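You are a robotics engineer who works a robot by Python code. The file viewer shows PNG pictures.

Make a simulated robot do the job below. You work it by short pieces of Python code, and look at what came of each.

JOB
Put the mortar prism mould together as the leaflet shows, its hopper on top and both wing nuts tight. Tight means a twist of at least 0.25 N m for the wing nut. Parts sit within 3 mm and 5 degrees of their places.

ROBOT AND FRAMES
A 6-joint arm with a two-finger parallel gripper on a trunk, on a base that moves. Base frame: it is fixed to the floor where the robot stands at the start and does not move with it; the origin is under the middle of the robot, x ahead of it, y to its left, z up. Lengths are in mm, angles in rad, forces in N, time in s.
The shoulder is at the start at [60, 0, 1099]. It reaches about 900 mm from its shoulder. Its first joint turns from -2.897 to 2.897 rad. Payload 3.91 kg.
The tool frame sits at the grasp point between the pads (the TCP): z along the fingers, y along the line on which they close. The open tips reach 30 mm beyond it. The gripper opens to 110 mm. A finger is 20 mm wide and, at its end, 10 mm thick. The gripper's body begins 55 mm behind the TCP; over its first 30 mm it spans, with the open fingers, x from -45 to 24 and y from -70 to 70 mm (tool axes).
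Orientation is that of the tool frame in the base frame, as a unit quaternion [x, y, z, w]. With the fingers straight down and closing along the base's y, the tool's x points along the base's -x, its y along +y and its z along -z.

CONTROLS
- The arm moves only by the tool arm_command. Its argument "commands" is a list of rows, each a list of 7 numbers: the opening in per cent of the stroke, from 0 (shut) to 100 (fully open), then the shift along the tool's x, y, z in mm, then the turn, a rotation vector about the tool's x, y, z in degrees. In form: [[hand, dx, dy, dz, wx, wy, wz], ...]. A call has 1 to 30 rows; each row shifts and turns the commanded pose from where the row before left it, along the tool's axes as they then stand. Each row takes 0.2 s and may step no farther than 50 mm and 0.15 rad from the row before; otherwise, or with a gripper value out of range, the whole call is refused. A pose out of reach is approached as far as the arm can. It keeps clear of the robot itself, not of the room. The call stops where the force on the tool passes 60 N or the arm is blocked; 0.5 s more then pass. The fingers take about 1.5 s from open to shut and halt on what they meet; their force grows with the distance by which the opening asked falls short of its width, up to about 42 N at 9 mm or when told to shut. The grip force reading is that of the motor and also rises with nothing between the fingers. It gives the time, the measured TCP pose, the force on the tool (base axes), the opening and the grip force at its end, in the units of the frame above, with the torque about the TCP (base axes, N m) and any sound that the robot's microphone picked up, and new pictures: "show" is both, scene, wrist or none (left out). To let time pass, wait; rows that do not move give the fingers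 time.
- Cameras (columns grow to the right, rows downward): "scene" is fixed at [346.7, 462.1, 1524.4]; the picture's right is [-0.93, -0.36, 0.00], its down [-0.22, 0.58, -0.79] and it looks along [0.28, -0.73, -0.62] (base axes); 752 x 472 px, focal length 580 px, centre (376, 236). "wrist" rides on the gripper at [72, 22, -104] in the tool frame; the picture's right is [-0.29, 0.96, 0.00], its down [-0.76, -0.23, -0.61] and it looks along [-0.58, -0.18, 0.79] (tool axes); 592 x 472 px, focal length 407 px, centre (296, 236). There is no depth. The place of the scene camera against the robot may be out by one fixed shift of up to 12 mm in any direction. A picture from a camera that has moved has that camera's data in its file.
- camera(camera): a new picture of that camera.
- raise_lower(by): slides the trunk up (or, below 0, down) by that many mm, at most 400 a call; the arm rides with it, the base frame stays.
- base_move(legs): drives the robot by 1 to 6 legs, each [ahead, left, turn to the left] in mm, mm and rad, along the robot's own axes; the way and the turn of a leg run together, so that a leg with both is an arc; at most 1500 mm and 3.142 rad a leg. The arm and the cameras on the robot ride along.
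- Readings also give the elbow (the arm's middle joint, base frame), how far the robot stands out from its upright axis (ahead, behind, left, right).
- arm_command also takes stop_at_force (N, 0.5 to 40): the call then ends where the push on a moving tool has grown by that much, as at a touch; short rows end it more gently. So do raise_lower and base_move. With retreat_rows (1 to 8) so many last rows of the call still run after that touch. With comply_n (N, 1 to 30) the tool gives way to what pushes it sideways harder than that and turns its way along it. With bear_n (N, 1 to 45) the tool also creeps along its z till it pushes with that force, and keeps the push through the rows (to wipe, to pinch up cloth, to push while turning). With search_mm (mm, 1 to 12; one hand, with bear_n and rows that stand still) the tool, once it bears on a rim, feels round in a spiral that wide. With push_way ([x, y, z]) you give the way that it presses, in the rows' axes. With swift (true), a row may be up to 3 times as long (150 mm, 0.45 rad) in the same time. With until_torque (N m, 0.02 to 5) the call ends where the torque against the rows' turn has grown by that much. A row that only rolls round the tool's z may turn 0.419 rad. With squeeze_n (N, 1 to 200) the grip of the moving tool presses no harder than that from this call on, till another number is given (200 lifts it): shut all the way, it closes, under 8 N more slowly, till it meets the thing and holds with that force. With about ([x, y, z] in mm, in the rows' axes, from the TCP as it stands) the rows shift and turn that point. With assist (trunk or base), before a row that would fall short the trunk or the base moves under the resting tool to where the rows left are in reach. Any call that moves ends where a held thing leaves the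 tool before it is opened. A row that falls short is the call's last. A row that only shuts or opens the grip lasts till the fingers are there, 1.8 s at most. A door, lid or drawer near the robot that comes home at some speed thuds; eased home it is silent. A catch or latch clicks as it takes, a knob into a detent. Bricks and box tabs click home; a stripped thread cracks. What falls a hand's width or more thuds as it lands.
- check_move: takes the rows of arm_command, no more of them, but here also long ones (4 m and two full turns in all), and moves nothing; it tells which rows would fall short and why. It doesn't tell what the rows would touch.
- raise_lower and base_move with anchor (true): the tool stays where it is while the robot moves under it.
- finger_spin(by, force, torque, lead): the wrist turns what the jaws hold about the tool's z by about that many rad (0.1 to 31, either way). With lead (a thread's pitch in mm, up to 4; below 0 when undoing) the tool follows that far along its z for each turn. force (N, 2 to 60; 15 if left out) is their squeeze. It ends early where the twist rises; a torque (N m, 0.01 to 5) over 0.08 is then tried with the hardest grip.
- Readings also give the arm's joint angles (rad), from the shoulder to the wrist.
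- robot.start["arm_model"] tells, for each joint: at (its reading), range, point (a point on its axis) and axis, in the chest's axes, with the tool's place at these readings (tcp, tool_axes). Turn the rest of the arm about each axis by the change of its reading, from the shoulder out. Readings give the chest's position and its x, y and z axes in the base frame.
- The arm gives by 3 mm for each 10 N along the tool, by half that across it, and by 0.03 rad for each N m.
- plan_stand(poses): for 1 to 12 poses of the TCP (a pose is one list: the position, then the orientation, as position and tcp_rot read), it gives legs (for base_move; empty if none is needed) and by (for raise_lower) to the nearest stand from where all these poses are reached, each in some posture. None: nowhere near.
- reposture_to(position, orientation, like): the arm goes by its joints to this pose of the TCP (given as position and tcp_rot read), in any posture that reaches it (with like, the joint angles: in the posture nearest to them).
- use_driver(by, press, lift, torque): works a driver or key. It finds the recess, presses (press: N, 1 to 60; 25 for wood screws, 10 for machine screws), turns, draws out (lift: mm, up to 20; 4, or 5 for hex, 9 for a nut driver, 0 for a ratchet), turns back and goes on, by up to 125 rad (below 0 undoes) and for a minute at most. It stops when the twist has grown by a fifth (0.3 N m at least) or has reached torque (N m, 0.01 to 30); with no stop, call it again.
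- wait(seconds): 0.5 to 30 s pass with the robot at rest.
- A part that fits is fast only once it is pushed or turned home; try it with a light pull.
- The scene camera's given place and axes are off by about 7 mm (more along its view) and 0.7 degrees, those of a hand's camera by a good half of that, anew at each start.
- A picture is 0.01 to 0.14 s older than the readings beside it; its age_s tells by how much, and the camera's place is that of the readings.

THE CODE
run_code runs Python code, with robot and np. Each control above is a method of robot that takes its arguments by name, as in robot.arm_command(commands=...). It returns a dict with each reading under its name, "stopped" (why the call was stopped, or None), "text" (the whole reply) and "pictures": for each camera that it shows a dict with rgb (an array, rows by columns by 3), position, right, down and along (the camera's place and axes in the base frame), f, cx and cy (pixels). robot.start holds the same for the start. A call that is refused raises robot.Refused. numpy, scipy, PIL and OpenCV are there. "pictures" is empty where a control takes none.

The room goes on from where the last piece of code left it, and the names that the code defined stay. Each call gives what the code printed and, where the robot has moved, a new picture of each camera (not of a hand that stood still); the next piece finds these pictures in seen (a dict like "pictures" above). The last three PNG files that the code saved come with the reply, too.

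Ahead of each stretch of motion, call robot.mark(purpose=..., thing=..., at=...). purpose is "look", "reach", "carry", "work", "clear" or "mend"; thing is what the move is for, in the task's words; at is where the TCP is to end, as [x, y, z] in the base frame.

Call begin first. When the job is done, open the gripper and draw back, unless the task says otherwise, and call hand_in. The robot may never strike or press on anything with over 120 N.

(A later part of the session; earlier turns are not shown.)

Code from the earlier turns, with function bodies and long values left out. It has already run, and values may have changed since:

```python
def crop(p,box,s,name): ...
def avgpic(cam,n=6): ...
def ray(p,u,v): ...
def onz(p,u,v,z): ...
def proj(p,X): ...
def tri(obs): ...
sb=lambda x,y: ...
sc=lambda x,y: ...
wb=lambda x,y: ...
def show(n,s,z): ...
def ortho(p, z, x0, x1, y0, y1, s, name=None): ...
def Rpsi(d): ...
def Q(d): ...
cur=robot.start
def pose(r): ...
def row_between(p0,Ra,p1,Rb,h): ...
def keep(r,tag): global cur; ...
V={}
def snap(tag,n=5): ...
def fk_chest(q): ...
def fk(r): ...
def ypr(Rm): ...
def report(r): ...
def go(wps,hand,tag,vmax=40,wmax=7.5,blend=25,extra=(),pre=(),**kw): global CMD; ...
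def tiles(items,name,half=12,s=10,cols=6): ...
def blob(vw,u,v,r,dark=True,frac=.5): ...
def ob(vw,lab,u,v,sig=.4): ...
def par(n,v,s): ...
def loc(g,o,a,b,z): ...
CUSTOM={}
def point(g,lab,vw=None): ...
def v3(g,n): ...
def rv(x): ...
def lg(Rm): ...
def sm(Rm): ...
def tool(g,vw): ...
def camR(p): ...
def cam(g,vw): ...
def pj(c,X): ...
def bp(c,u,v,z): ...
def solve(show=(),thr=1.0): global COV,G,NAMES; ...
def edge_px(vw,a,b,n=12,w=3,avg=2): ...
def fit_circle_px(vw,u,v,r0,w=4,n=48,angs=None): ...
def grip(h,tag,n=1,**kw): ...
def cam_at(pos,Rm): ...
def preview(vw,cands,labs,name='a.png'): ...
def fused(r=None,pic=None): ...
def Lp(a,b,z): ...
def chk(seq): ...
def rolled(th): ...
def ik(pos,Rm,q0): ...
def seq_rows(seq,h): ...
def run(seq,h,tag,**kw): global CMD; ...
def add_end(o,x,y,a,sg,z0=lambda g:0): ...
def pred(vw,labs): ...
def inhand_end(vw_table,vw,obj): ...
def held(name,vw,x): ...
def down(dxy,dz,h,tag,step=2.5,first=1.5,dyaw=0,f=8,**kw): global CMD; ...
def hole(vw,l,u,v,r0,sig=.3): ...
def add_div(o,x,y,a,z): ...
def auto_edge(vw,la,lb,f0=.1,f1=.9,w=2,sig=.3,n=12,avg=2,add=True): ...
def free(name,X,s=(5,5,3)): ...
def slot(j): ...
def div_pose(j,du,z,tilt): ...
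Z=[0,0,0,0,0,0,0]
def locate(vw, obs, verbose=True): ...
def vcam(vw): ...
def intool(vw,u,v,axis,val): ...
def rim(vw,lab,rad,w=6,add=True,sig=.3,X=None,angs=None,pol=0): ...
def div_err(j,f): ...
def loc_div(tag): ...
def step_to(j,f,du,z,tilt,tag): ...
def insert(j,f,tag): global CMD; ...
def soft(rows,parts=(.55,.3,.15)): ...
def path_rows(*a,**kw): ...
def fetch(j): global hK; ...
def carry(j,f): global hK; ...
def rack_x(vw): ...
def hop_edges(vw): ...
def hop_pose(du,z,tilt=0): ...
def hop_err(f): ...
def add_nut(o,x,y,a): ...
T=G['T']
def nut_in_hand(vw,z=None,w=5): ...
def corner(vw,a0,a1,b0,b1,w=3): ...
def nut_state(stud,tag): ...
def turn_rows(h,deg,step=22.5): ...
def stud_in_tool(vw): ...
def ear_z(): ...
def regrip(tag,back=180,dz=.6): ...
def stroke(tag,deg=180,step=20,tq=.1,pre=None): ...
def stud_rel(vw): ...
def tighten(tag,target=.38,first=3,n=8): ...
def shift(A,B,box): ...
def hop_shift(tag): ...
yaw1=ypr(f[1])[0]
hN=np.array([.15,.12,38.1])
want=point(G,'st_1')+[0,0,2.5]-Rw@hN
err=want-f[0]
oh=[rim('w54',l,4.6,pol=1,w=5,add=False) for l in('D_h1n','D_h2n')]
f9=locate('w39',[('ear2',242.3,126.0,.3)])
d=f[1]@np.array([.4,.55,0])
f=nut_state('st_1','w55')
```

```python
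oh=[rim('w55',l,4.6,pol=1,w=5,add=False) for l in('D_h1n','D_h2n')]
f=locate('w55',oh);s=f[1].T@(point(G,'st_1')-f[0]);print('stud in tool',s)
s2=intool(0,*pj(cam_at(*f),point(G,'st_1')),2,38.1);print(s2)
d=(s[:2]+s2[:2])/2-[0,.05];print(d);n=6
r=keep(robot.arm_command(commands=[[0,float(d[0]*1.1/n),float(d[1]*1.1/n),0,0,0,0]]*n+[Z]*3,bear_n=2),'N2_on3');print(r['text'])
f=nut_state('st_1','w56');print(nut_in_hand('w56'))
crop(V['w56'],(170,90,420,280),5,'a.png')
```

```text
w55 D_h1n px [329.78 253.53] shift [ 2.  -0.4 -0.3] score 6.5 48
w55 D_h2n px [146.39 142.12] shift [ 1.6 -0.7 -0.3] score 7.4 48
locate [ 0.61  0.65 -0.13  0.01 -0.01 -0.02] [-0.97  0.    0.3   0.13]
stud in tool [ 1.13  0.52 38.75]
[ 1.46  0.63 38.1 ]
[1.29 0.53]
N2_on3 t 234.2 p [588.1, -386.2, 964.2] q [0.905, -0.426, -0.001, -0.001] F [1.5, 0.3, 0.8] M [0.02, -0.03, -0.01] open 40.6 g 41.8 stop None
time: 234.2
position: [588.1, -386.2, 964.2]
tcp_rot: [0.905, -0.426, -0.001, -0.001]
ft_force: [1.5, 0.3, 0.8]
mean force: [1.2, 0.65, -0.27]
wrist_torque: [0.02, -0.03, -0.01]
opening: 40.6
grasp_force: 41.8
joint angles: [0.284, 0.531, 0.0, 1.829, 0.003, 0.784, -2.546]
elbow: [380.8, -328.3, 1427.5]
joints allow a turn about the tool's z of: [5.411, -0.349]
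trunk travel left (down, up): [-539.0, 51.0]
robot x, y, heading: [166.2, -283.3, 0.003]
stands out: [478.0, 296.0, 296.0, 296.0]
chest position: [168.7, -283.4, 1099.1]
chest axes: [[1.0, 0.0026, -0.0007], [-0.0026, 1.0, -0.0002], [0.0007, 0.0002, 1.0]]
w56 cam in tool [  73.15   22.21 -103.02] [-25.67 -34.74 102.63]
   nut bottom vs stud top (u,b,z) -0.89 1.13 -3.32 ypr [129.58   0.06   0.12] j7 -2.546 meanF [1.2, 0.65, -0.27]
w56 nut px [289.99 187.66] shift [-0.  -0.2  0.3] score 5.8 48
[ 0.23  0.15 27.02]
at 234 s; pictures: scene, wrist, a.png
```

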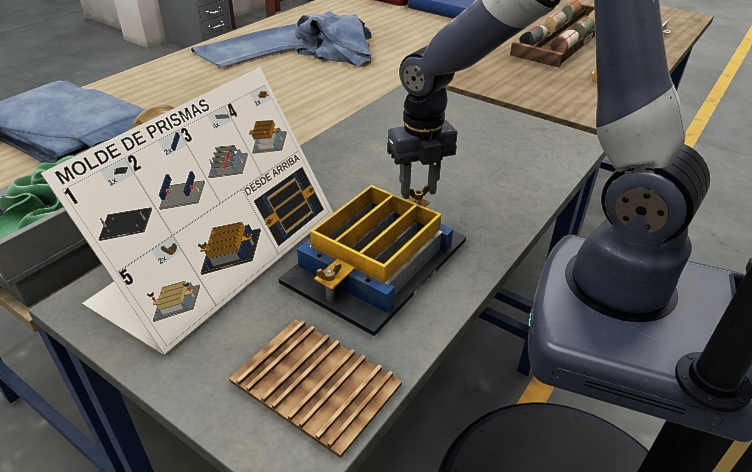

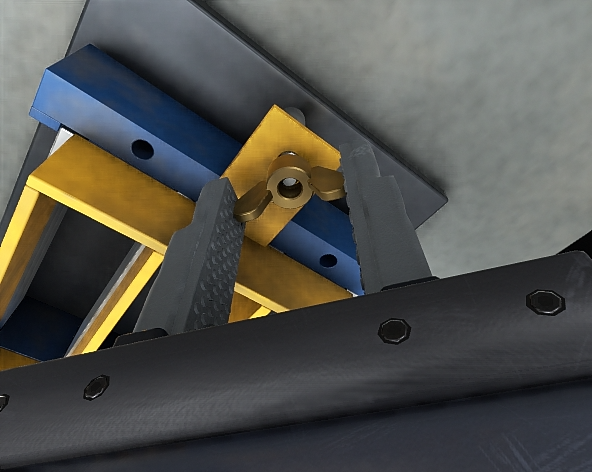

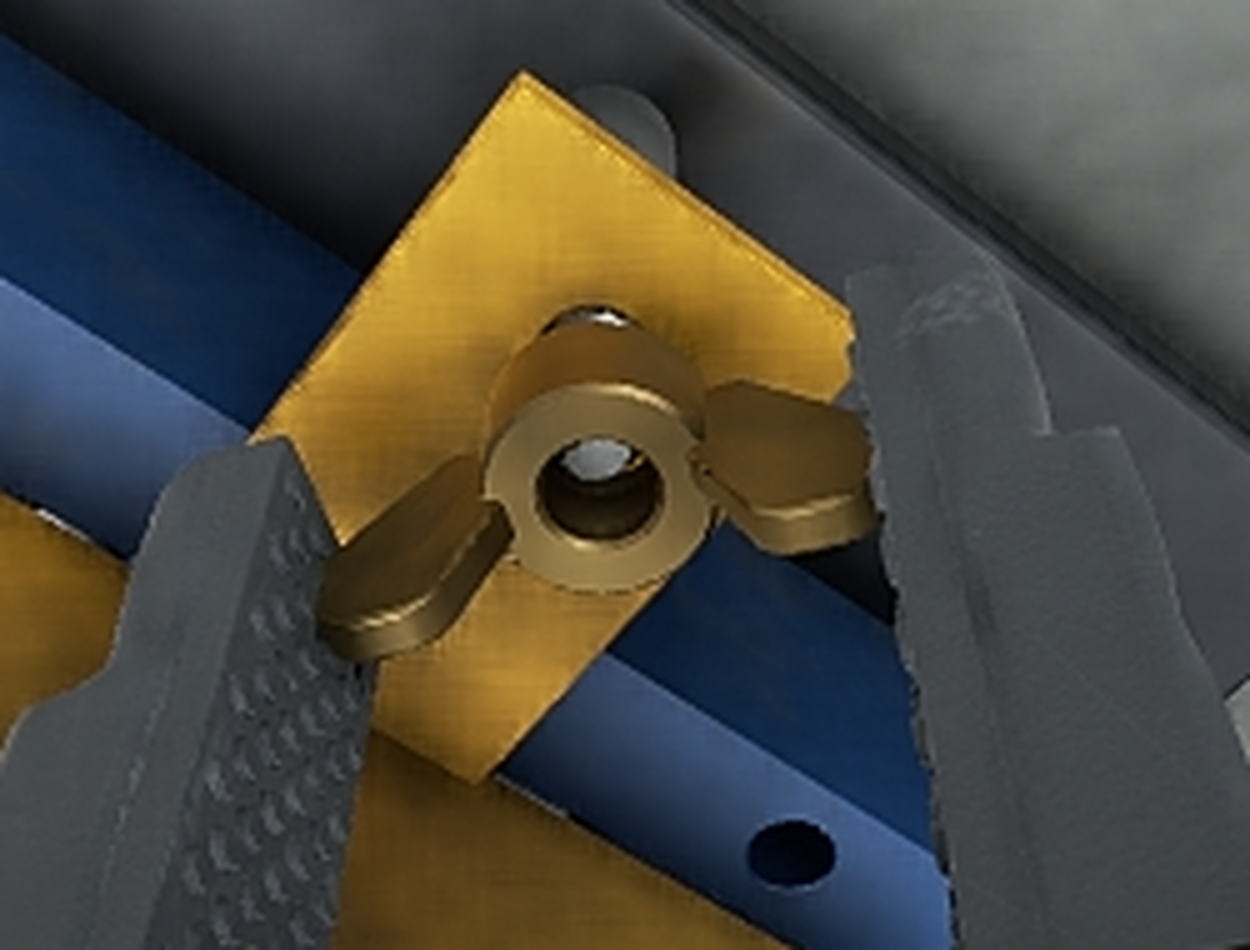

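```python
robot.mark(purpose='work',thing='second wing nut',at=list(map(float,loc(G,'P',-128,0,56+37))))
r=keep(robot.arm_command(commands=[[0,0,-.15,1,0,0,0]]*2+[Z]*4+[[0,0,0,0,0,0,10]]+turn_rows(0,250,18)+[[0,0,0,0,0,0,10]],bear_n=3,until_torque=.2),'N2_t1')
f=nut_state('st_1','n2_1');stud_rel('n2_1');crop(V['n2_1'],(170,90,420,280),5,'a.png');stud_rel('w41')
```

```text
N2_t1 t 239.1 p [588.9, -385.7, 958.1] q [0.94, 0.34, 0.0, 0.001] F [2.6, 0.9, 1.8] M [0.01, -0.02, 0.08] open 40.6 g 42.0 stop None
n2_1 cam in tool [  71.93   23.43 -103.31] [-25.83 -34.73 102.45]
   nut bottom vs stud top (u,b,z) -0.21 -0.14 -9.19 ypr [-140.17   -0.     -0.09] j7 2.166 meanF None
n2_1 hub px [289.75 188.01] shift [-0.  -1.7  0.5] score 3.3 48
   stud top px [290.05 187.25] hub px [289.75 188.01] stud over hub -0.49 hub z 27.22
w41 hub px [289.85 190.91] shift [ 0.1  1.2 -0.7] score 5.6 48
   stud top px [289.87 189.3 ] hub px [289.85 190.91] stud over hub -1.15 hub z 25.13
at 239 s; pictures: scene, wrist, a.png
```

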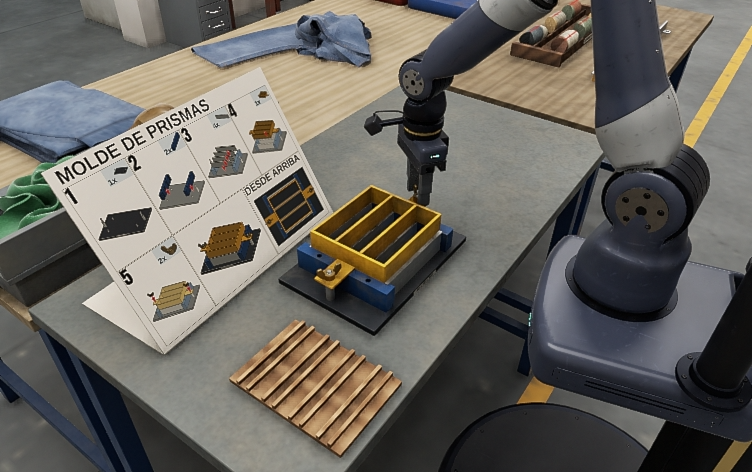

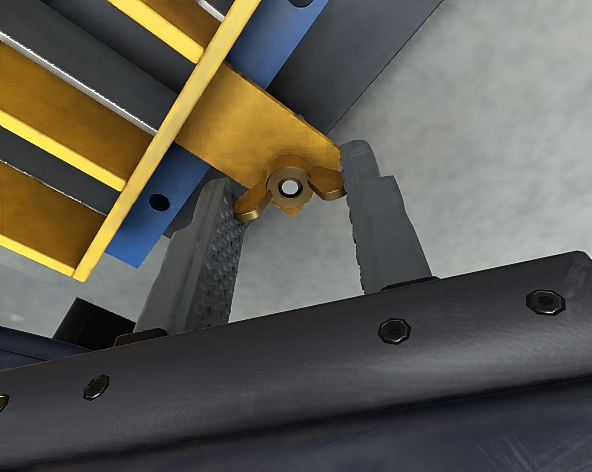

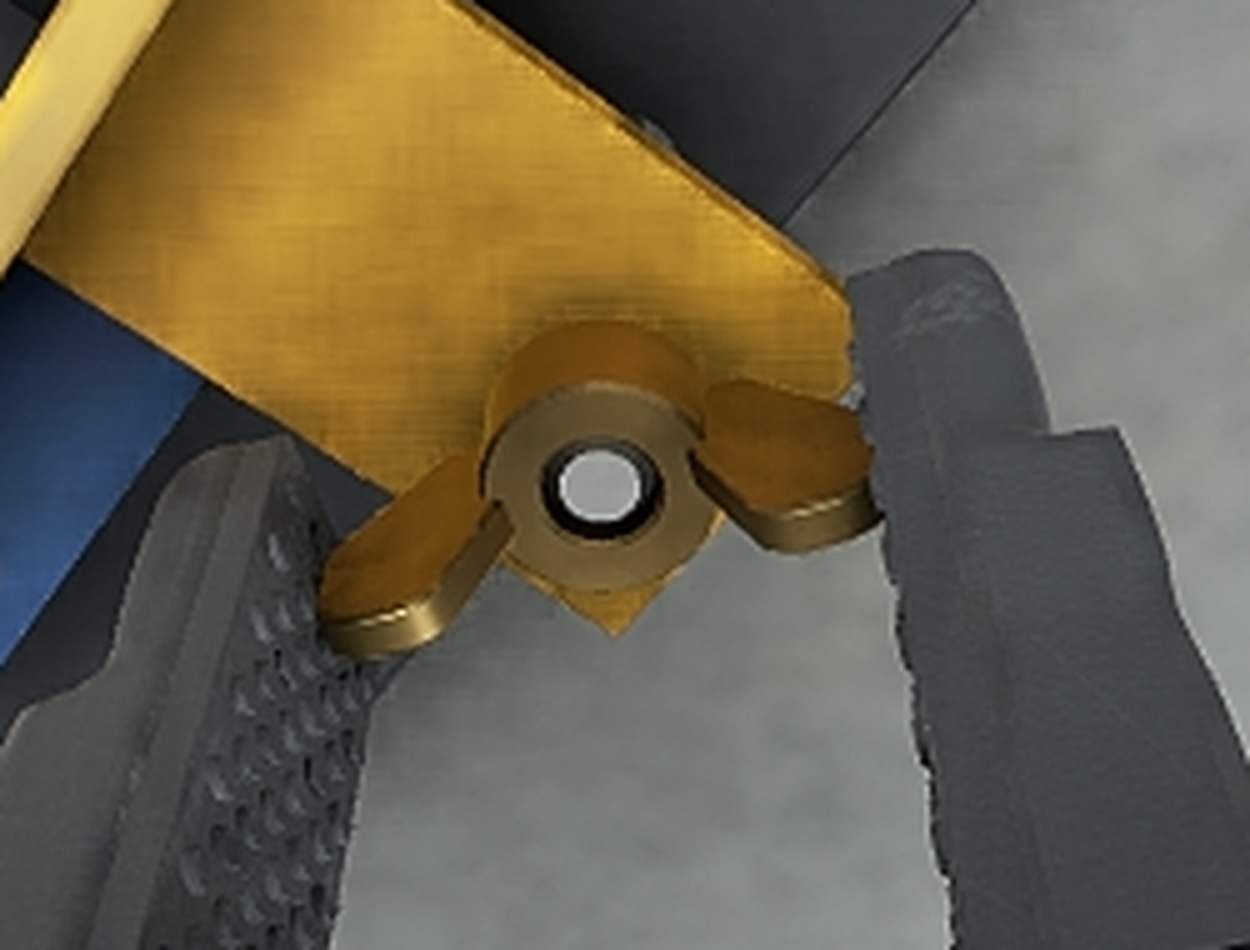

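```python
for i in range(2,10):
    regrip(f'N2_b{i}',dz=.5)
    pre=None
    if i==2:
        snap('n2_b',3);b=blob('n2_b',289,190,13,dark=False);ff=fused();s=intool(0,b[0],b[1],2,ff[0][2]-point(G,'st_1')[2]-.5);print('stud in tool',s,ff[1].T@(point(G,'st_1')-ff[0]))
        pre=[[41,float(np.clip(s[0]*.7,-1.2,1.2)),float(np.clip(s[1]*.7,-1.2,1.2)),0,0,0,0]]
    r=stroke(f'N2_s{i}',step=20 if i<7 else 10,tq=.13,pre=pre);nut_state('st_1',f'n2_{i}');stud_rel(f'n2_{i}')
    if r['stopped'] or not 39.5<r['opening']<42 or r['wrist_torque'][2]>.13: break
print(r['text'])
crop(V[list(V)[-1]],(170,90,420,280),5,'a.png');hop_shift('S60')
```

```text
N2_b2 t 241.8 p [589.5, -387.2, 955.3] q [-0.342, 0.94, -0.001, -0.001] F [-0.7, 0.4, -0.3] M [-0.02, -0.01, -0.02] open 49.0 g 0.1 stop None
n2_b cam in tool [  72.57   21.36 -105.04] [-25.78 -34.71 102.57]
stud in tool [-0.74  1.   26.54] [-0.89  0.74 27.04]
N2_s2 t 244.7 p [589.3, -386.0, 956.1] q [0.941, 0.34, 0.0, -0.002] F [1.5, 0.0, 0.7] M [0.03, -0.13, 0.04] open 40.7 g 41.8 stop None
   j7 2.168 []
n2_2 cam in tool [  73.09   23.7  -103.39] [-25.95 -34.68 102.61]
   nut bottom vs stud top (u,b,z) 0.09 -0.79 -11.13 ypr [-140.3     0.09    0.12] j7 2.168 meanF None
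n2_2 hub px [290.25 191.81] shift [ 0.5  2.1 -0.5] score 4.1 48
   stud top px [290.14 190.8 ] hub px [290.25 191.81] stud over hub -0.73 hub z 24.42
N2_b3 t 247.3 p [589.2, -385.9, 956.5] q [-0.341, 0.94, 0.0, -0.001] F [0.2, -0.1, 0.0] M [0.0, 0.0, -0.02] open 48.8 g 0.1 stop None
N2_s3 t 249.9 p [587.9, -386.0, 955.1] q [0.94, 0.342, 0.001, 0.002] F [-1.3, -0.9, -0.2] M [0.0, -0.02, 0.07] open 40.4 g 41.8 stop None
   j7 2.168 []
n2_3 cam in tool [  73.62   25.1  -104.05] [-25.71 -34.89 102.63]
   nut bottom vs stud top (u,b,z) -0.5 -0.32 -11.75 ypr [-140.11   -0.11   -0.14] j7 2.168 meanF None
n2_3 hub px [289.35 189.01] shift [-0.4 -0.7  0.7] score 3.2 48
   stud top px [289.46 189.72] hub px [289.35 189.01] stud over hub 0.53 hub z 26.58
N2_b4 t 252.7 p [587.8, -386.2, 955.5] q [-0.342, 0.94, 0.001, 0.001] F [-0.1, 0.1, 0.2] M [-0.01, -0.02, 0.0] open 48.7 g 0.1 stop None
N2_s4 t 255.3 p [590.5, -385.9, 956.5] q [0.94, 0.341, 0.0, -0.001] F [4.0, 2.5, 0.8] M [0.02, -0.06, 0.01] open 40.9 g 42.0 stop None
   j7 2.161 []
n2_4 cam in tool [  71.1    20.84 -102.39] [-25.64 -34.64 102.62]
   nut bottom vs stud top (u,b,z) 0.7 -0.48 -11.41 ypr [-140.12   -0.05    0.14] j7 2.161 meanF None
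n2_4 hub px [290.55 190.41] shift [0.8 0.7 0.3] score 3.5 48
   stud top px [290.53 192.1 ] hub px [290.55 190.41] stud over hub 1.19 hub z 25.35
N2_b5 t 258.9 p [589.2, -385.5, 953.4] q [-0.342, 0.94, 0.0, 0.0] F [0.5, 0.2, 0.0] M [0.0, -0.01, -0.03] open 48.5 g 0.1 stop None
N2_s5 t 261.6 p [588.3, -387.4, 954.1] q [0.941, 0.339, 0.0, 0.0] F [-0.7, -2.6, 0.4] M [-0.02, -0.03, 0.0] open 40.6 g 41.9 stop None
   j7 2.171 []
n2_5 cam in tool [  73.21   22.44 -103.4 ] [-25.74 -34.76 102.68]
   nut bottom vs stud top (u,b,z) -1.04 0.09 -13.11 ypr [-140.46   -0.03   -0.01] j7 2.171 meanF None
n2_5 hub px [288.85 188.21] shift [-0.9 -1.5 -1. ] score 2.6 48
   stud top px [288.97 190.18] hub px [288.85 188.21] stud over hub 1.44 hub z 27.25
N2_b6 t 264.3 p [589.2, -385.7, 954.1] q [-0.343, 0.939, 0.0, -0.004] F [0.7, -0.3, -0.3] M [0.03, 0.02, 0.01] open 48.7 g 0.0 stop None
N2_s6 t 267.0 p [588.8, -386.6, 953.9] q [0.94, 0.34, 0.0, -0.001] F [0.6, 0.9, -0.4] M [0.0, -0.02, 0.02] open 40.7 g 42.0 stop None
   j7 2.162 []
n2_6 cam in tool [  73.35   22.28 -102.79] [-25.7  -34.61 102.56]
   nut bottom vs stud top (u,b,z) 0.06 -0.4 -13.56 ypr [-140.21   -0.07    0.12] j7 2.162 meanF None
n2_6 hub px [290.25 191.01] shift [ 0.5  1.3 -0.5] score 3.4 48
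   stud top px [290.15 193.46] hub px [290.25 191.01] stud over hub 1.7 hub z 24.98
N2_b7 t 269.6 p [588.4, -385.2, 953.5] q [-0.342, 0.94, 0.001, 0.001] F [-0.4, 0.5, -0.7] M [-0.01, 0.01, 0.02] open 48.8 g 0.0 stop None
N2_s7 t 274.0 p [588.5, -386.4, 952.6] q [0.94, 0.34, -0.001, 0.0] F [2.3, -1.1, 0.5] M [0.01, -0.01, 0.04] open 40.8 g 42.2 stop None
   j7 2.169 []
n2_7 cam in tool [  72.36   23.11 -104.95] [-25.76 -34.79 102.52]
   nut bottom vs stud top (u,b,z) -0.69 0.01 -13.84 ypr [-140.22    0.09   -0.05] j7 2.169 meanF None
n2_7 hub px [289.45 188.51] shift [-0.3 -1.2 -1. ] score 2.8 48
   stud top px [289.36 192.49] hub px [289.45 188.51] stud over hub 2.82 hub z 26.92
N2_b8 t 276.7 p [589.5, -386.0, 952.9] q [-0.342, 0.94, 0.002, -0.002] F [0.0, -0.4, 0.3] M [0.01, 0.0, 0.01] open 48.9 g 0.1 stop None
N2_s8 t 282.6 p [588.8, -386.1, 952.8] q [0.442, 0.897, 0.002, 0.001] F [1.9, 0.0, 0.0] M [0.03, -0.06, -0.01] open 40.9 g 41.6 stop stopped in row 11: the torque grew by the amount asked; the commanded pose is now the measured one
   j7 0.628 []
n2_8 cam in tool [  70.72   21.01 -104.31] [-25.77 -34.81 102.59]
   nut bottom vs stud top (u,b,z) -0.06 0.29 -13.85 ypr [-52.45  -0.21   0.15] j7 0.628 meanF None
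n2_8 hub px [290.15 189.31] shift [ 0.4 -0.4 -0.5] score 5.2 48
   stud top px [289.51 193.24] hub px [290.15 189.31] stud over hub 2.66 hub z 26.21
time: 282.6
position: [588.8, -386.1, 952.8]
tcp_rot: [0.442, 0.897, 0.002, 0.001]
ft_force: [1.9, 0.0, 0.0]
wrist_torque: [0.03, -0.06, -0.01]
opening: 40.9
grasp_force: 41.6
joint angles: [0.284, 0.553, 0.0, 1.836, 0.007, 0.749, 0.628]
elbow: [387.3, -330.1, 1426.3]
joints allow a turn about the tool's z of: [2.269, -3.491]
trunk travel left (down, up): [-539.0, 51.0]
robot x, y, heading: [166.2, -283.3, 0.004]
stands out: [479.0, 296.0, 296.0, 296.0]
chest position: [168.8, -283.4, 1099.1]
chest axes: [[1.0, 0.0027, -0.0008], [-0.0027, 1.0, -0.0002], [0.0008, 0.0002, 1.0]]
stopped in row 11: the torque grew by the amount asked; the commanded pose is now the measured one
S60 {'right-near': (-0.5, 0.1, 0.93), 'right-far': (0.0, 0.0, 1.0), 'left-near': (-0.2, 0.0, 0.99), 'left-far': (0.0, 0.0, 1.0)}
at 283 s; pictures: scene, wrist, a.png
```

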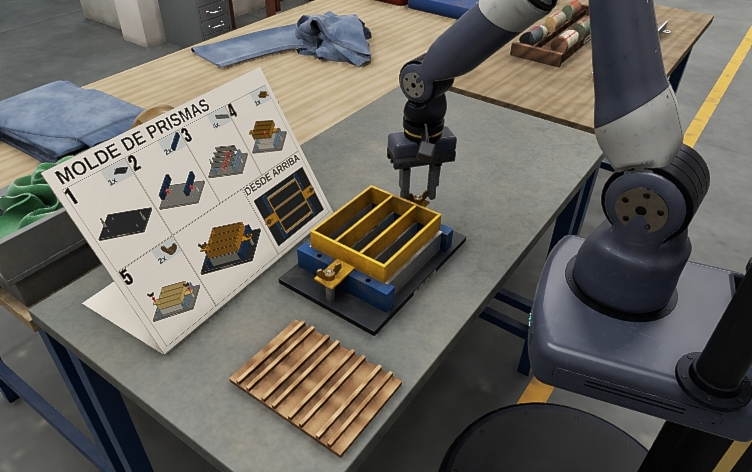

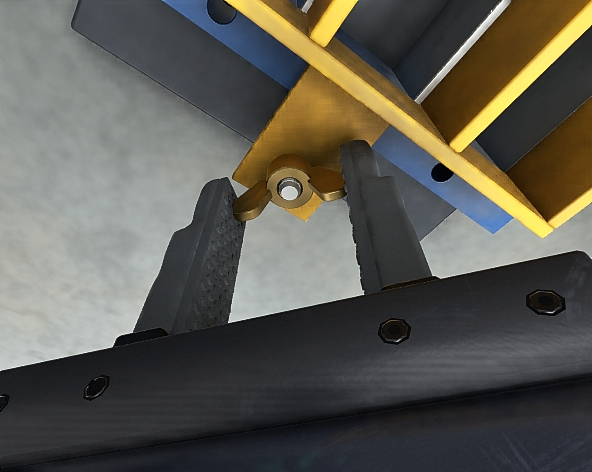

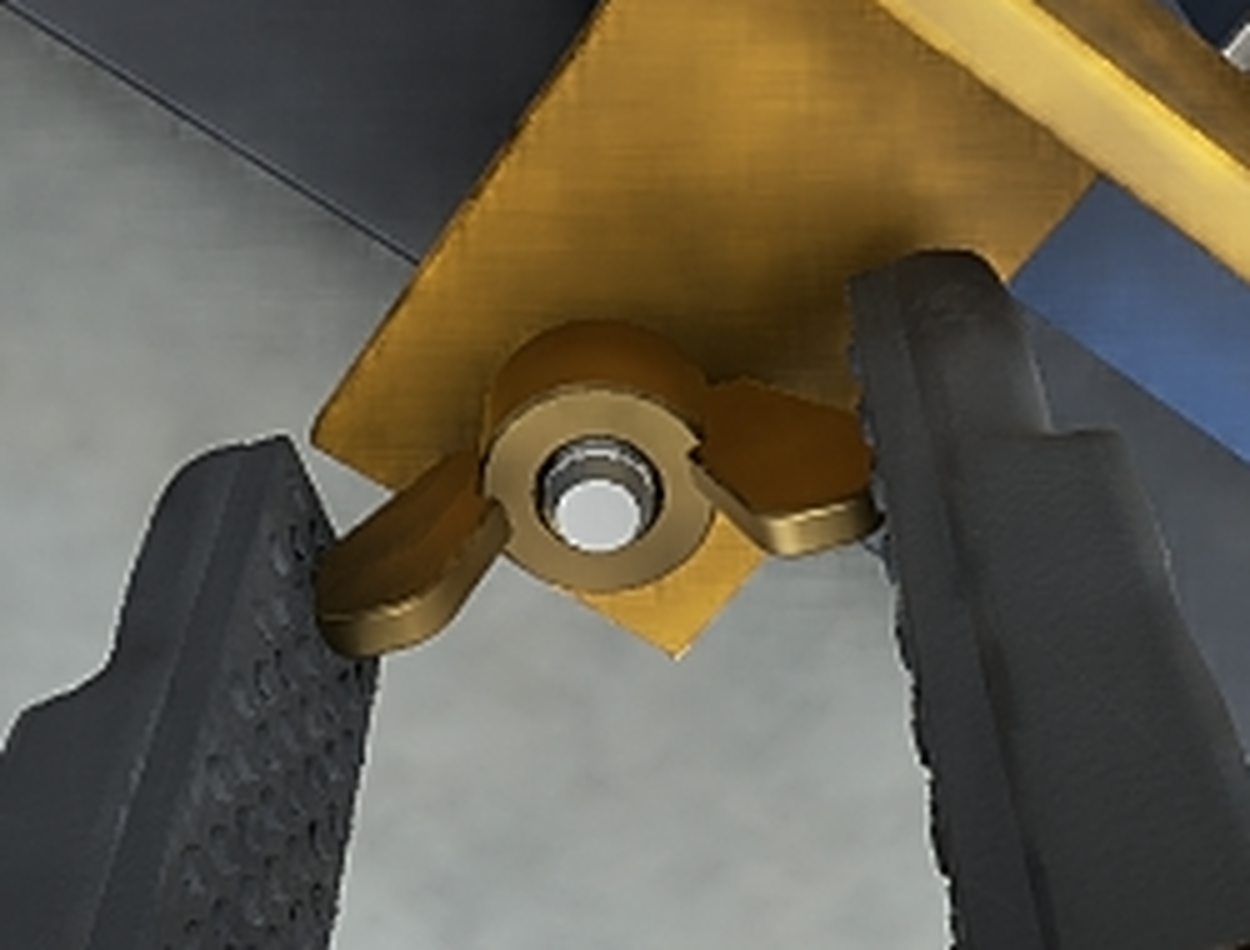

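```python
hist=tighten('N2_tight',target=.37,first=2.5,n=7);print(hist);print(cur['text']);hop_shift('S61')
p=snap('n2_t',3);crop(p,(170,90,420,280),5,'a.png')
```

```text
N2_tight0 t 283.4 p [588.8, -386.1, 952.8] q [0.456, 0.89, 0.002, 0.0] F [-1.3, -1.2, 0.0] M [-0.08, 0.05, 0.19] open 40.9 g 42.1 stop None
   turned 2.5 j7 0.661 Mz 0.19 None
N2_tight1 t 284.2 p [588.8, -386.1, 952.8] q [0.473, 0.881, 0.002, 0.001] F [-0.8, 0.5, 0.9] M [0.02, -0.03, 0.19] open 40.9 g 42.3 stop None
   turned 4.9 j7 0.698 Mz 0.19 None
N2_tight2 t 285.0 p [588.8, -386.1, 952.8] q [0.518, 0.856, 0.002, 0.001] F [-1.2, -4.1, 0.4] M [-0.2, 0.34, 0.24] open 40.9 g 42.1 stop None
   turned 10.9 j7 0.805 Mz 0.24 None
N2_tight3 t 286.5 p [588.8, -386.1, 952.8] q [0.607, 0.795, 0.0, 0.0] F [-0.1, -0.2, 1.4] M [0.02, 0.1, 0.44] open 40.9 g 41.6 stop None
   turned 23.6 j7 1.021 Mz 0.44 None
[(0, -0.01), (2.5, 0.19), (4.891304347826087, 0.19), (10.869565217391305, 0.24), (23.57336956521739, 0.44)]
time: 286.5
position: [588.8, -386.1, 952.8]
tcp_rot: [0.607, 0.795, 0.0, 0.0]
ft_force: [-0.1, -0.2, 1.4]
wrist_torque: [0.02, 0.1, 0.44]
opening: 40.9
grasp_force: 41.6
joint angles: [0.283, 0.555, 0.0, 1.834, 0.002, 0.75, 1.021]
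elbow: [389.1, -331.2, 1423.6]
joints allow a turn about the tool's z of: [1.92, -4.014]
trunk travel left (down, up): [-539.0, 51.0]
robot x, y, heading: [166.2, -283.3, 0.003]
stands out: [480.0, 296.0, 296.0, 296.0]
chest position: [168.6, -283.4, 1099.2]
chest axes: [[1.0, 0.0026, -0.0006], [-0.0026, 1.0, -0.0002], [0.0006, 0.0002, 1.0]]
S61 {'right-near': (-0.5, 0.1, 0.93), 'right-far': (0.0, 0.0, 1.0), 'left-near': (-0.2, 0.0, 0.99), 'left-far': (0.0, 0.0, 1.0)}
n2_t cam in tool [  71.35   22.28 -104.7 ] [-25.84 -34.77 102.56]
at 286 s; pictures: scene, wrist, a.png
```

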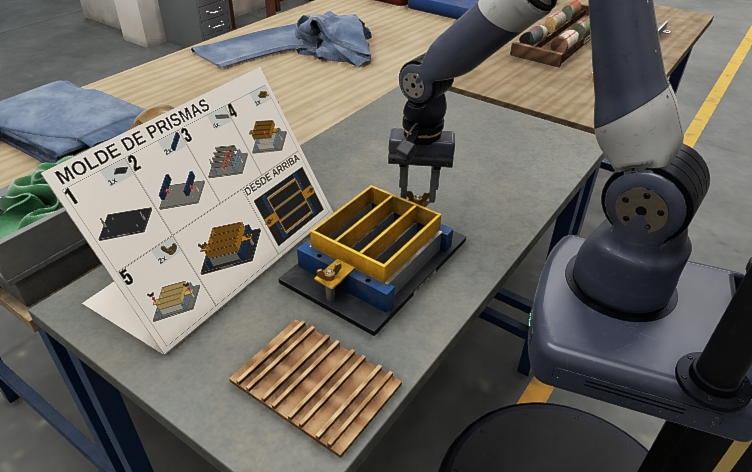

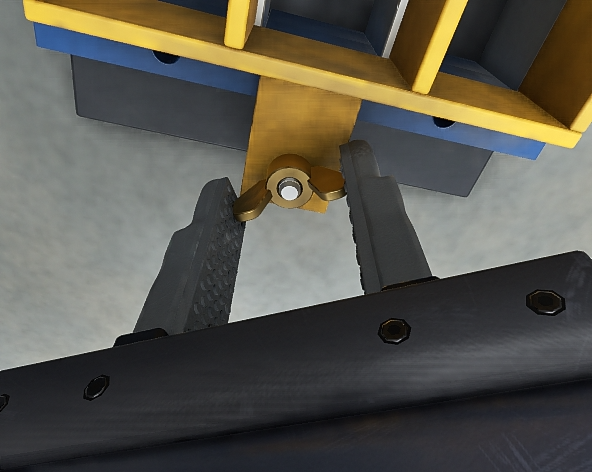

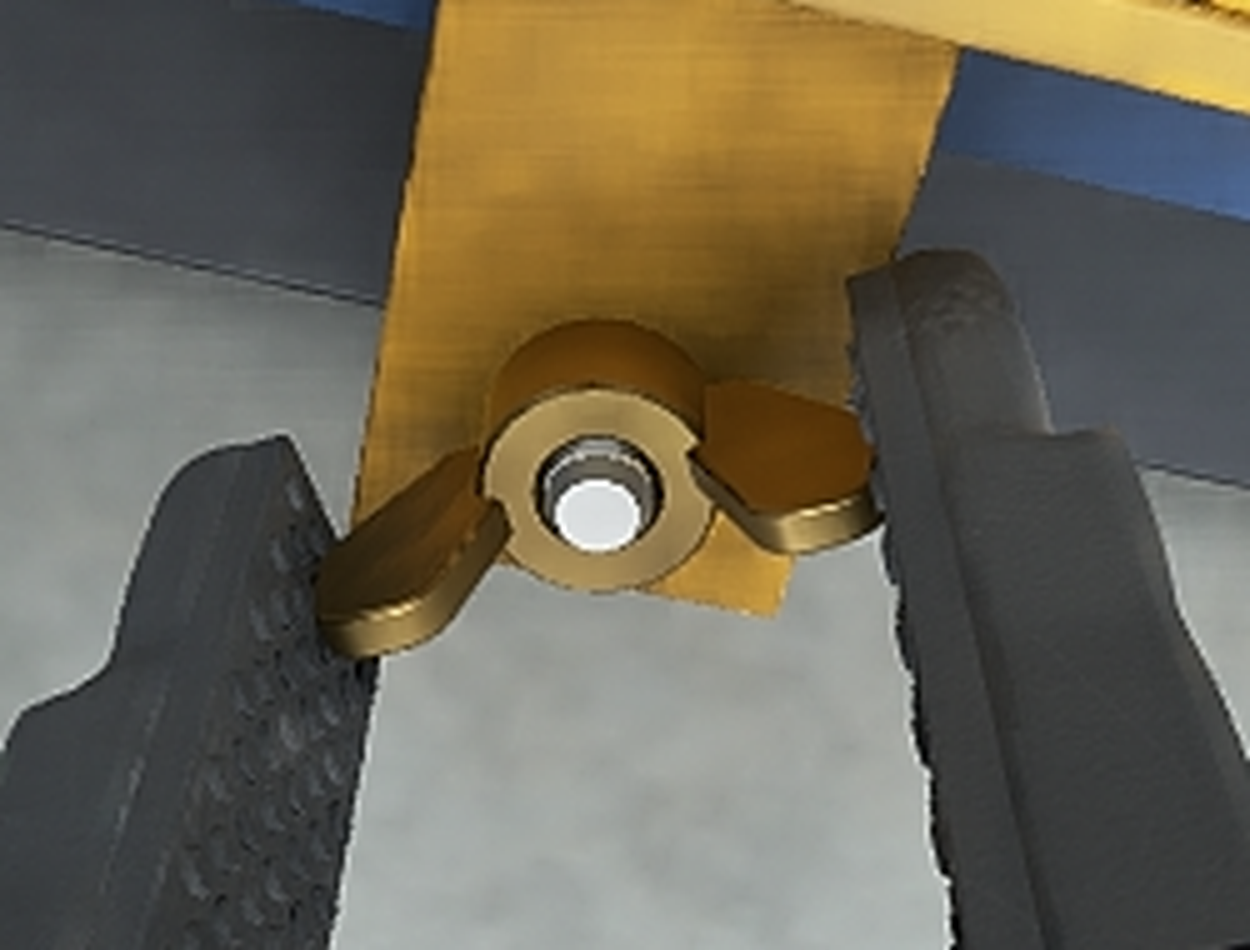

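```python
robot.mark(purpose='clear',thing='second wing nut',at=list(map(float,np.array(cur['position'])+[0,0,38])))
keep(robot.arm_command(commands=[[44,0,0,0,0,0,0]]),'N2_rel')
f=fused();CMD=[f[0]-[-.3,.2,-.2],f[1]];print(CMD[0],ypr(f[1]))
c1=loc(G,'P',G['su'],0,93.5)
robot.mark(purpose='reach',thing='first wing nut',at=list(map(float,c1)))
go([(CMD[0]+[0,0,38],CMD[1]),(c1+[0,0,39],yaw1),(c1+[0,0,21],yaw1)],44,'N1_again',vmax=28,blend=9)
p=snap('w62',3);f=fused();print(f[0]-c1,ypr(f[1]));o=rim('w62','hub1',8.6,w=4,add=False,X=point(G,'st_2')-[0,0,3]);CUSTOM['hub1']=lambda g,vw:point(g,'st_2')-[0,0,3]
f=locate('w62',[o]);print(f[0]-c1);crop(p,(170,90,420,280),5,'a.png')
```

```text
N2_rel t 287.4 p [588.8, -386.1, 952.9] q [0.614, 0.789, -0.001, 0.0] F [0.4, 0.1, -0.5] M [0.03, 0.02, 0.0] open 48.5 g 0.1 stop None
[ 589.43 -386.51  953.16] [-75.78   0.01  -0.05]
N1_again t 291.4 p [653.4, -138.9, 974.7] q [0.288, 0.958, -0.001, 0.002] F [0.0, -0.4, -1.0] M [0.03, -0.01, -0.06] open 48.5 g 0.1 stop None
   cmd [ 654.58 -138.88  973.42] [-33.41   0.    -0.  ] | meas-cmd [-1.18 -0.02  1.28] [-33.46  -0.19  -0.18] | fk-cmd [-1.02  0.1   1.56] [-33.55  -0.15  -0.15] chest [169.9, -282.7, 1098.9]
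w62 cam in tool [  72.01   22.87 -104.24] [-25.89 -34.75 102.57]
[-0.86  0.45 22.32] [-33.49  -0.2   -0.16]
w62 hub1 px [292.03 162.83] shift [ 0.5  0.5 -0.3] score 6.4 48
locate [-0.25  0.01 -0.08  0.    0.   -0.  ] [-0.11 -0.11]
[-1.11  0.46 22.24]
at 291 s; pictures: scene, wrist, a.png
```

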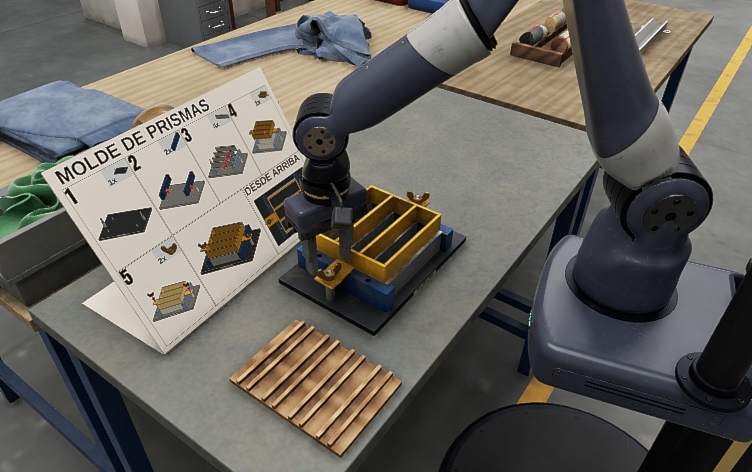

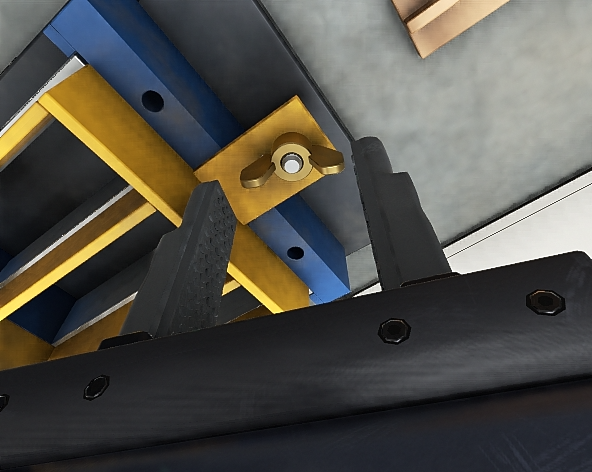

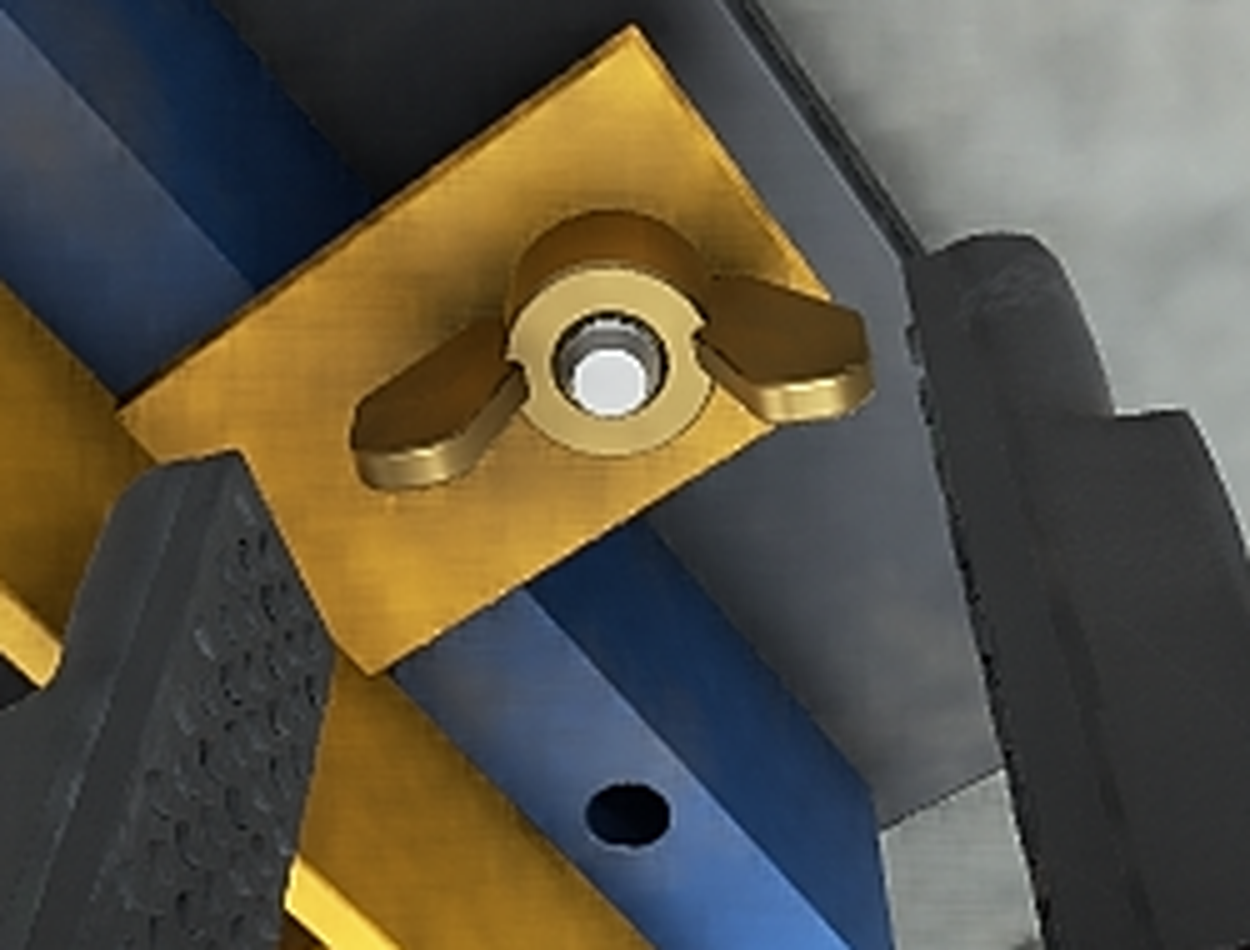

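```python
c=cam_at(*f);a=bp(c,170+862/5,90+312/5,T+56+13);b=bp(c,170+358/5,90+405/5,T+56+13);an=np.degrees(np.arctan2(*(a-b)[1::-1]))-90;print(an,yaw1)
go([(c1+[.7,-.3,-.8],an)],44,'N1_down2',vmax=12,extra=[Z])
robot.mark(purpose='work',thing='first wing nut',at=list(map(float,c1)))
if 39.5<cur['opening']<42:
    hist=tighten('N1_fin',target=.37,first=10,n=7);print(hist);print(cur['text']);hop_shift('S63')
p=snap('n1_f',3);crop(p,(170,90,420,280),5,'a.png')
```

```text
-39.04094509212315 -33.41282789989681
N1_down2 t 293.5 p [653.8, -139.9, 951.8] q [0.334, 0.943, 0.001, 0.0] F [-1.4, 1.2, -0.1] M [0.43, -0.34, -0.02] open 40.8 g 41.3 stop None
   cmd [ 655.28 -139.18  951.62] [-39.04   0.    -0.  ] | meas-cmd [-1.48 -0.72  0.18] [-39.01  -0.04   0.11] | fk-cmd [-1.51  0.76  0.69] [-38.97  -0.05   0.09] chest [169.9, -282.5, 1098.9]
N1_fin0 t 294.9 p [653.9, -139.9, 951.8] q [0.379, 0.925, 0.0, 0.0] F [1.5, -0.7, -0.4] M [-0.01, 0.12, -0.07] open 40.8 g 41.9 stop stopped in row 3: the torque grew by the amount asked; the commanded pose is now the measured one
   turned 10 j7 1.103 Mz -0.07 None
[(0, -0.02), (10, -0.07)]
time: 294.9
position: [653.9, -139.9, 951.8]
tcp_rot: [0.379, 0.925, 0.0, 0.0]
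ft_force: [1.5, -0.7, -0.4]
wrist_torque: [-0.01, 0.12, -0.07]
opening: 40.8
grasp_force: 41.9
joint angles: [-0.325, 0.695, 0.0, 1.576, 0.002, 0.867, 1.103]
elbow: [427.7, -216.5, 1399.0]
joints allow a turn about the tool's z of: [1.92, -4.014]
trunk travel left (down, up): [-539.0, 51.0]
robot x, y, heading: [166.2, -283.4, 0.003]
stands out: [542.0, 296.0, 296.0, 296.0]
chest position: [170.0, -282.8, 1098.9]
chest axes: [[1.0, 0.0024, -0.0009], [-0.0024, 1.0, -0.0007], [0.0009, 0.0007, 1.0]]
stopped in row 3: the torque grew by the amount asked; the commanded pose is now the measured one
S63 {'right-near': (-0.5, 0.1, 0.96), 'right-far': (0.0, 0.0, 0.99), 'left-near': (-0.3, 0.0, 0.99), 'left-far': (-5.0, -5.0, 0.46)}
n1_f cam in tool [  73.16   22.55 -105.2 ] [-25.91 -34.6  102.61]
at 295 s; pictures: scene, wrist, a.png
```

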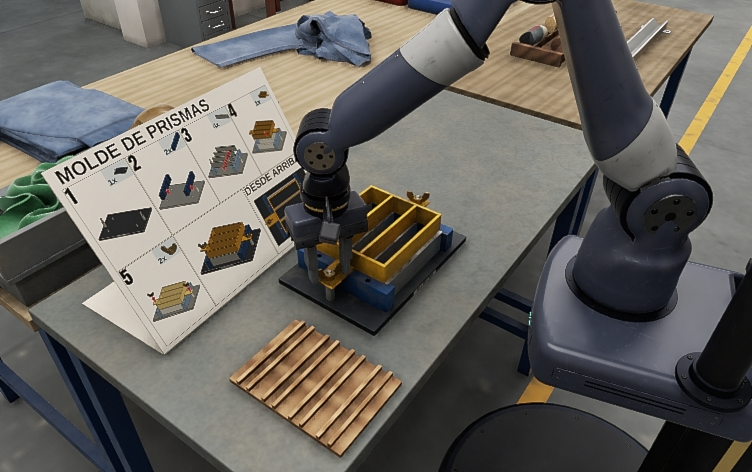

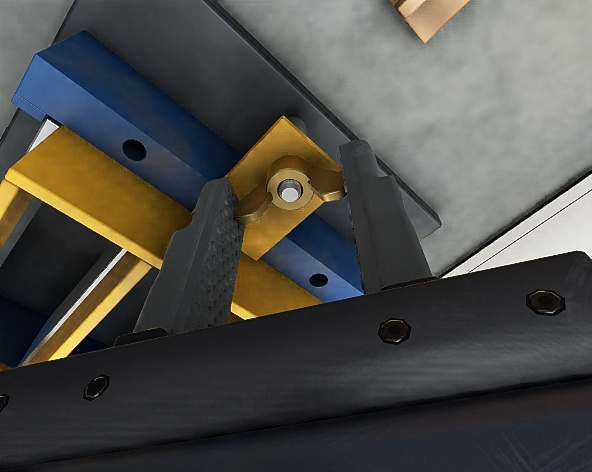

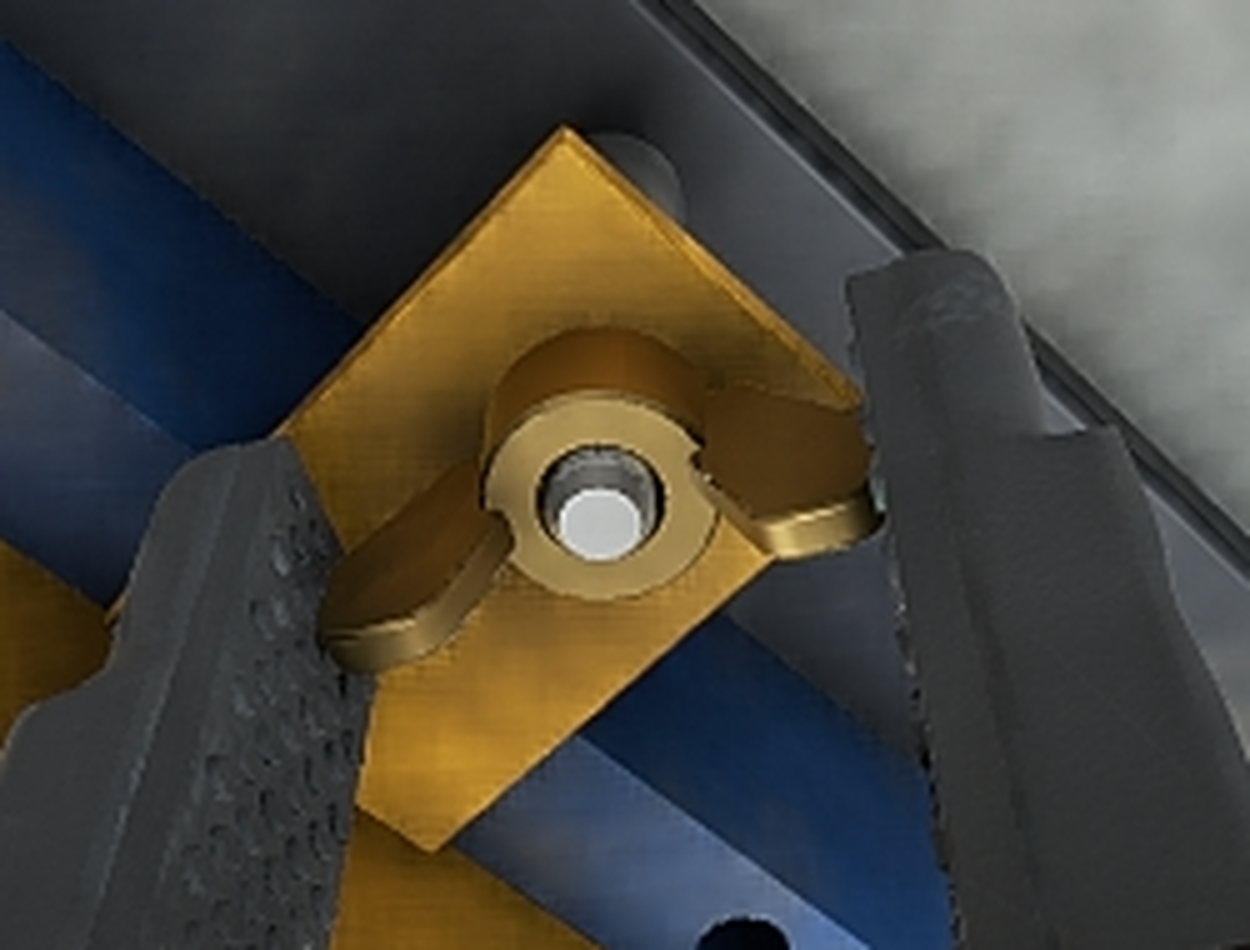

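```python
robot.mark(purpose='work',thing='wing nut',at=cur['position'])
r=keep(robot.arm_command(commands=[[0,0,0,0,0,0,.3]]*5,until_torque=.62),'confirm2')
print(r['joint angles'][6],r.get('sound'))
print(r['text'])
```

```text
confirm2 t 296.0 p [653.9, -139.9, 951.9] q [0.38, 0.925, 0.0, 0.0] F [1.0, 0.1, -0.1] M [0.11, -0.11, 0.46] open 40.8 g 42.1 stop None
1.107 None
time: 296.0
position: [653.9, -139.9, 951.9]
tcp_rot: [0.38, 0.925, 0.0, 0.0]
ft_force: [1.0, 0.1, -0.1]
wrist_torque: [0.11, -0.11, 0.46]
opening: 40.8
grasp_force: 42.1
joint angles: [-0.325, 0.696, 0.0, 1.574, 0.0, 0.871, 1.107]
elbow: [425.9, -216.2, 1397.9]
joints allow a turn about the tool's z of: [1.745, -4.014]
trunk travel left (down, up): [-539.0, 51.0]
robot x, y, heading: [166.2, -283.3, 0.003]
stands out: [542.0, 296.0, 296.0, 296.0]
chest position: [170.0, -282.8, 1098.9]
chest axes: [[1.0, 0.0025, -0.0009], [-0.0025, 1.0, -0.0007], [0.0009, 0.0007, 1.0]]
at 296 s; pictures: scene, wrist
```

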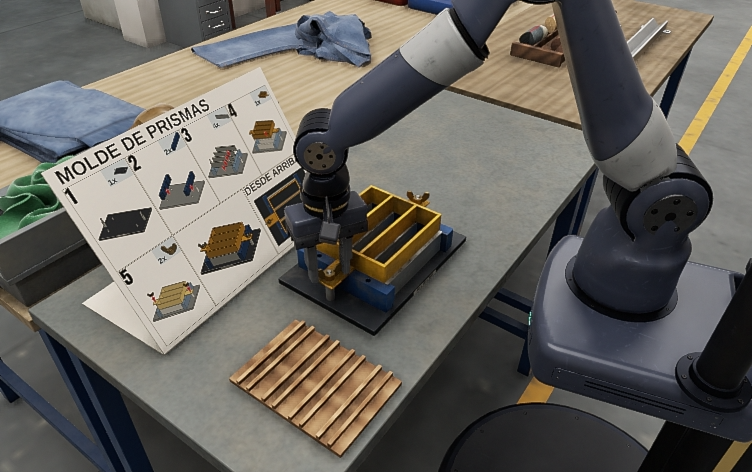

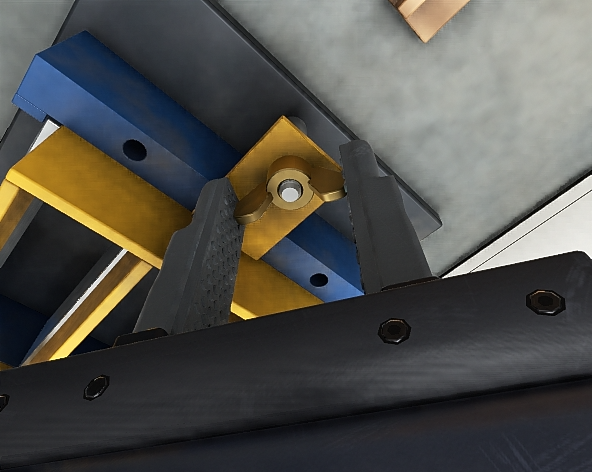

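```python
p0,R0=fused()
print(p0, ypr(R0) if 'ypr' in globals() else None)
end=np.array([p0[0]-90,p0[1]+10,p0[2]+140])
robot.mark(purpose='clear',thing='wing nut',at=[float(x) for x in end])
CMD=[p0.copy(),R0.copy()]
rows,e=path_rows([(p0+np.array([0,0,85.]),R0),(end,R0)],44,40,7.5,25)
print(np.round(rows,1))
r=go([(p0+np.array([0,0,85.]),R0),(end,R0)],44,'clear_final',pre=[[44,0,0,0,0,0,0]])
print(r.get('sound'))
```

```text
[ 654.52 -139.23  952.62] [ 0.  0. -0.]
[[ 44.   -0.   -0.  -13.8   0.    0.    0. ]
 [ 44.   -0.   -0.  -27.7   0.    0.    0. ]
 [ 44.    2.   -1.6 -34.3   0.    0.    0. ]
 [ 44.   18.  -14.3 -24.7   0.    0.    0. ]
 [ 44.   23.2 -18.3 -17.9   0.    0.    0. ]
 [ 44.   18.5 -14.7 -14.3   0.    0.    0. ]
 [ 44.    5.1  -4.   -3.9   0.    0.    0. ]
 [ 44.    2.8  -2.2  -2.2   0.    0.    0. ]
 [ 44.    1.4  -1.1  -1.1   0.    0.    0. ]]
clear_final t 298.5 p [563.9, -128.4, 1093.2] q [0.386, 0.923, -0.001, -0.001] F [-1.1, -0.7, 0.0] M [0.01, 0.01, -0.02] open 48.7 g 0.0 stop None
   cmd [ 564.52 -129.23 1092.62] [ 0.  0. -0.] | meas-cmd [-0.62  0.83  0.58] [-0.73  0.12 -0.03] | fk-cmd [-0.72  0.71  1.  ] [-0.68  0.01 -0.05] chest [169.4, -282.7, 1098.9]
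None
at 299 s; pictures: scene, wrist
```

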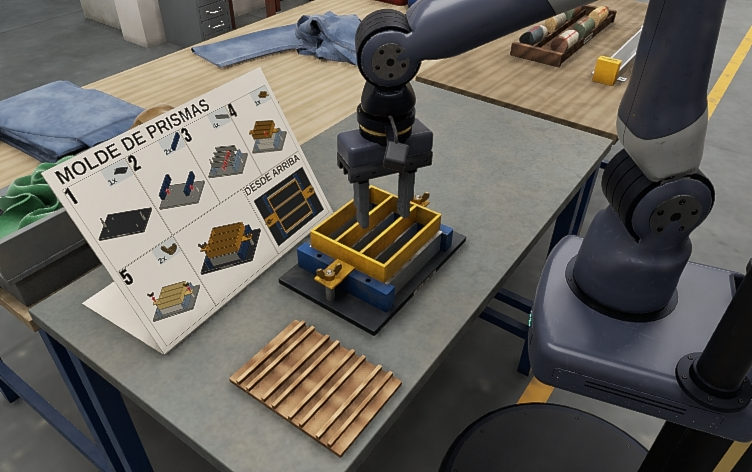

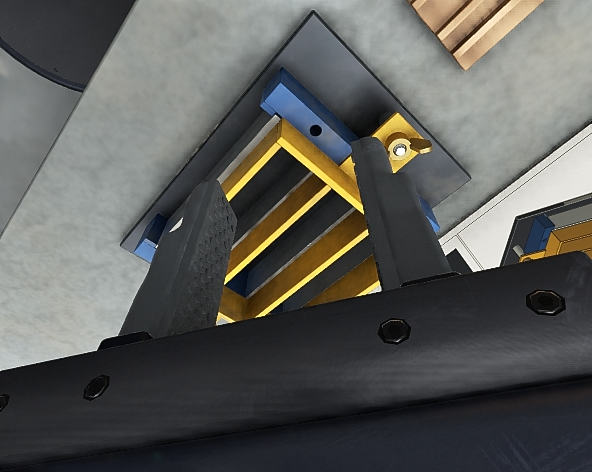

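```python
hop_shift('Sfinal')
from PIL import Image
im=Image.fromarray(np.clip(V['Sfinal']['rgb'],0,255).astype(np.uint8))
im.crop((240,160,480,345)).resize((1200,925),Image.LANCZOS).save('final_scene.png')
w=avgpic('wrist',4)
Image.fromarray(np.clip(w['rgb'],0,255).astype(np.uint8)).crop((110,0,490,330)).resize((1140,990),Image.LANCZOS).save('final_wrist.png')
```

```text
Sfinal {'right-near': (-0.5, 0.1, 0.97), 'right-far': (0.4, 0.2, 0.49), 'left-near': (-0.2, 0.0, 0.99), 'left-far': (0.0, 0.0, 1.0)}
at 299 s; pictures: final_scene.png, final_wrist.png
```

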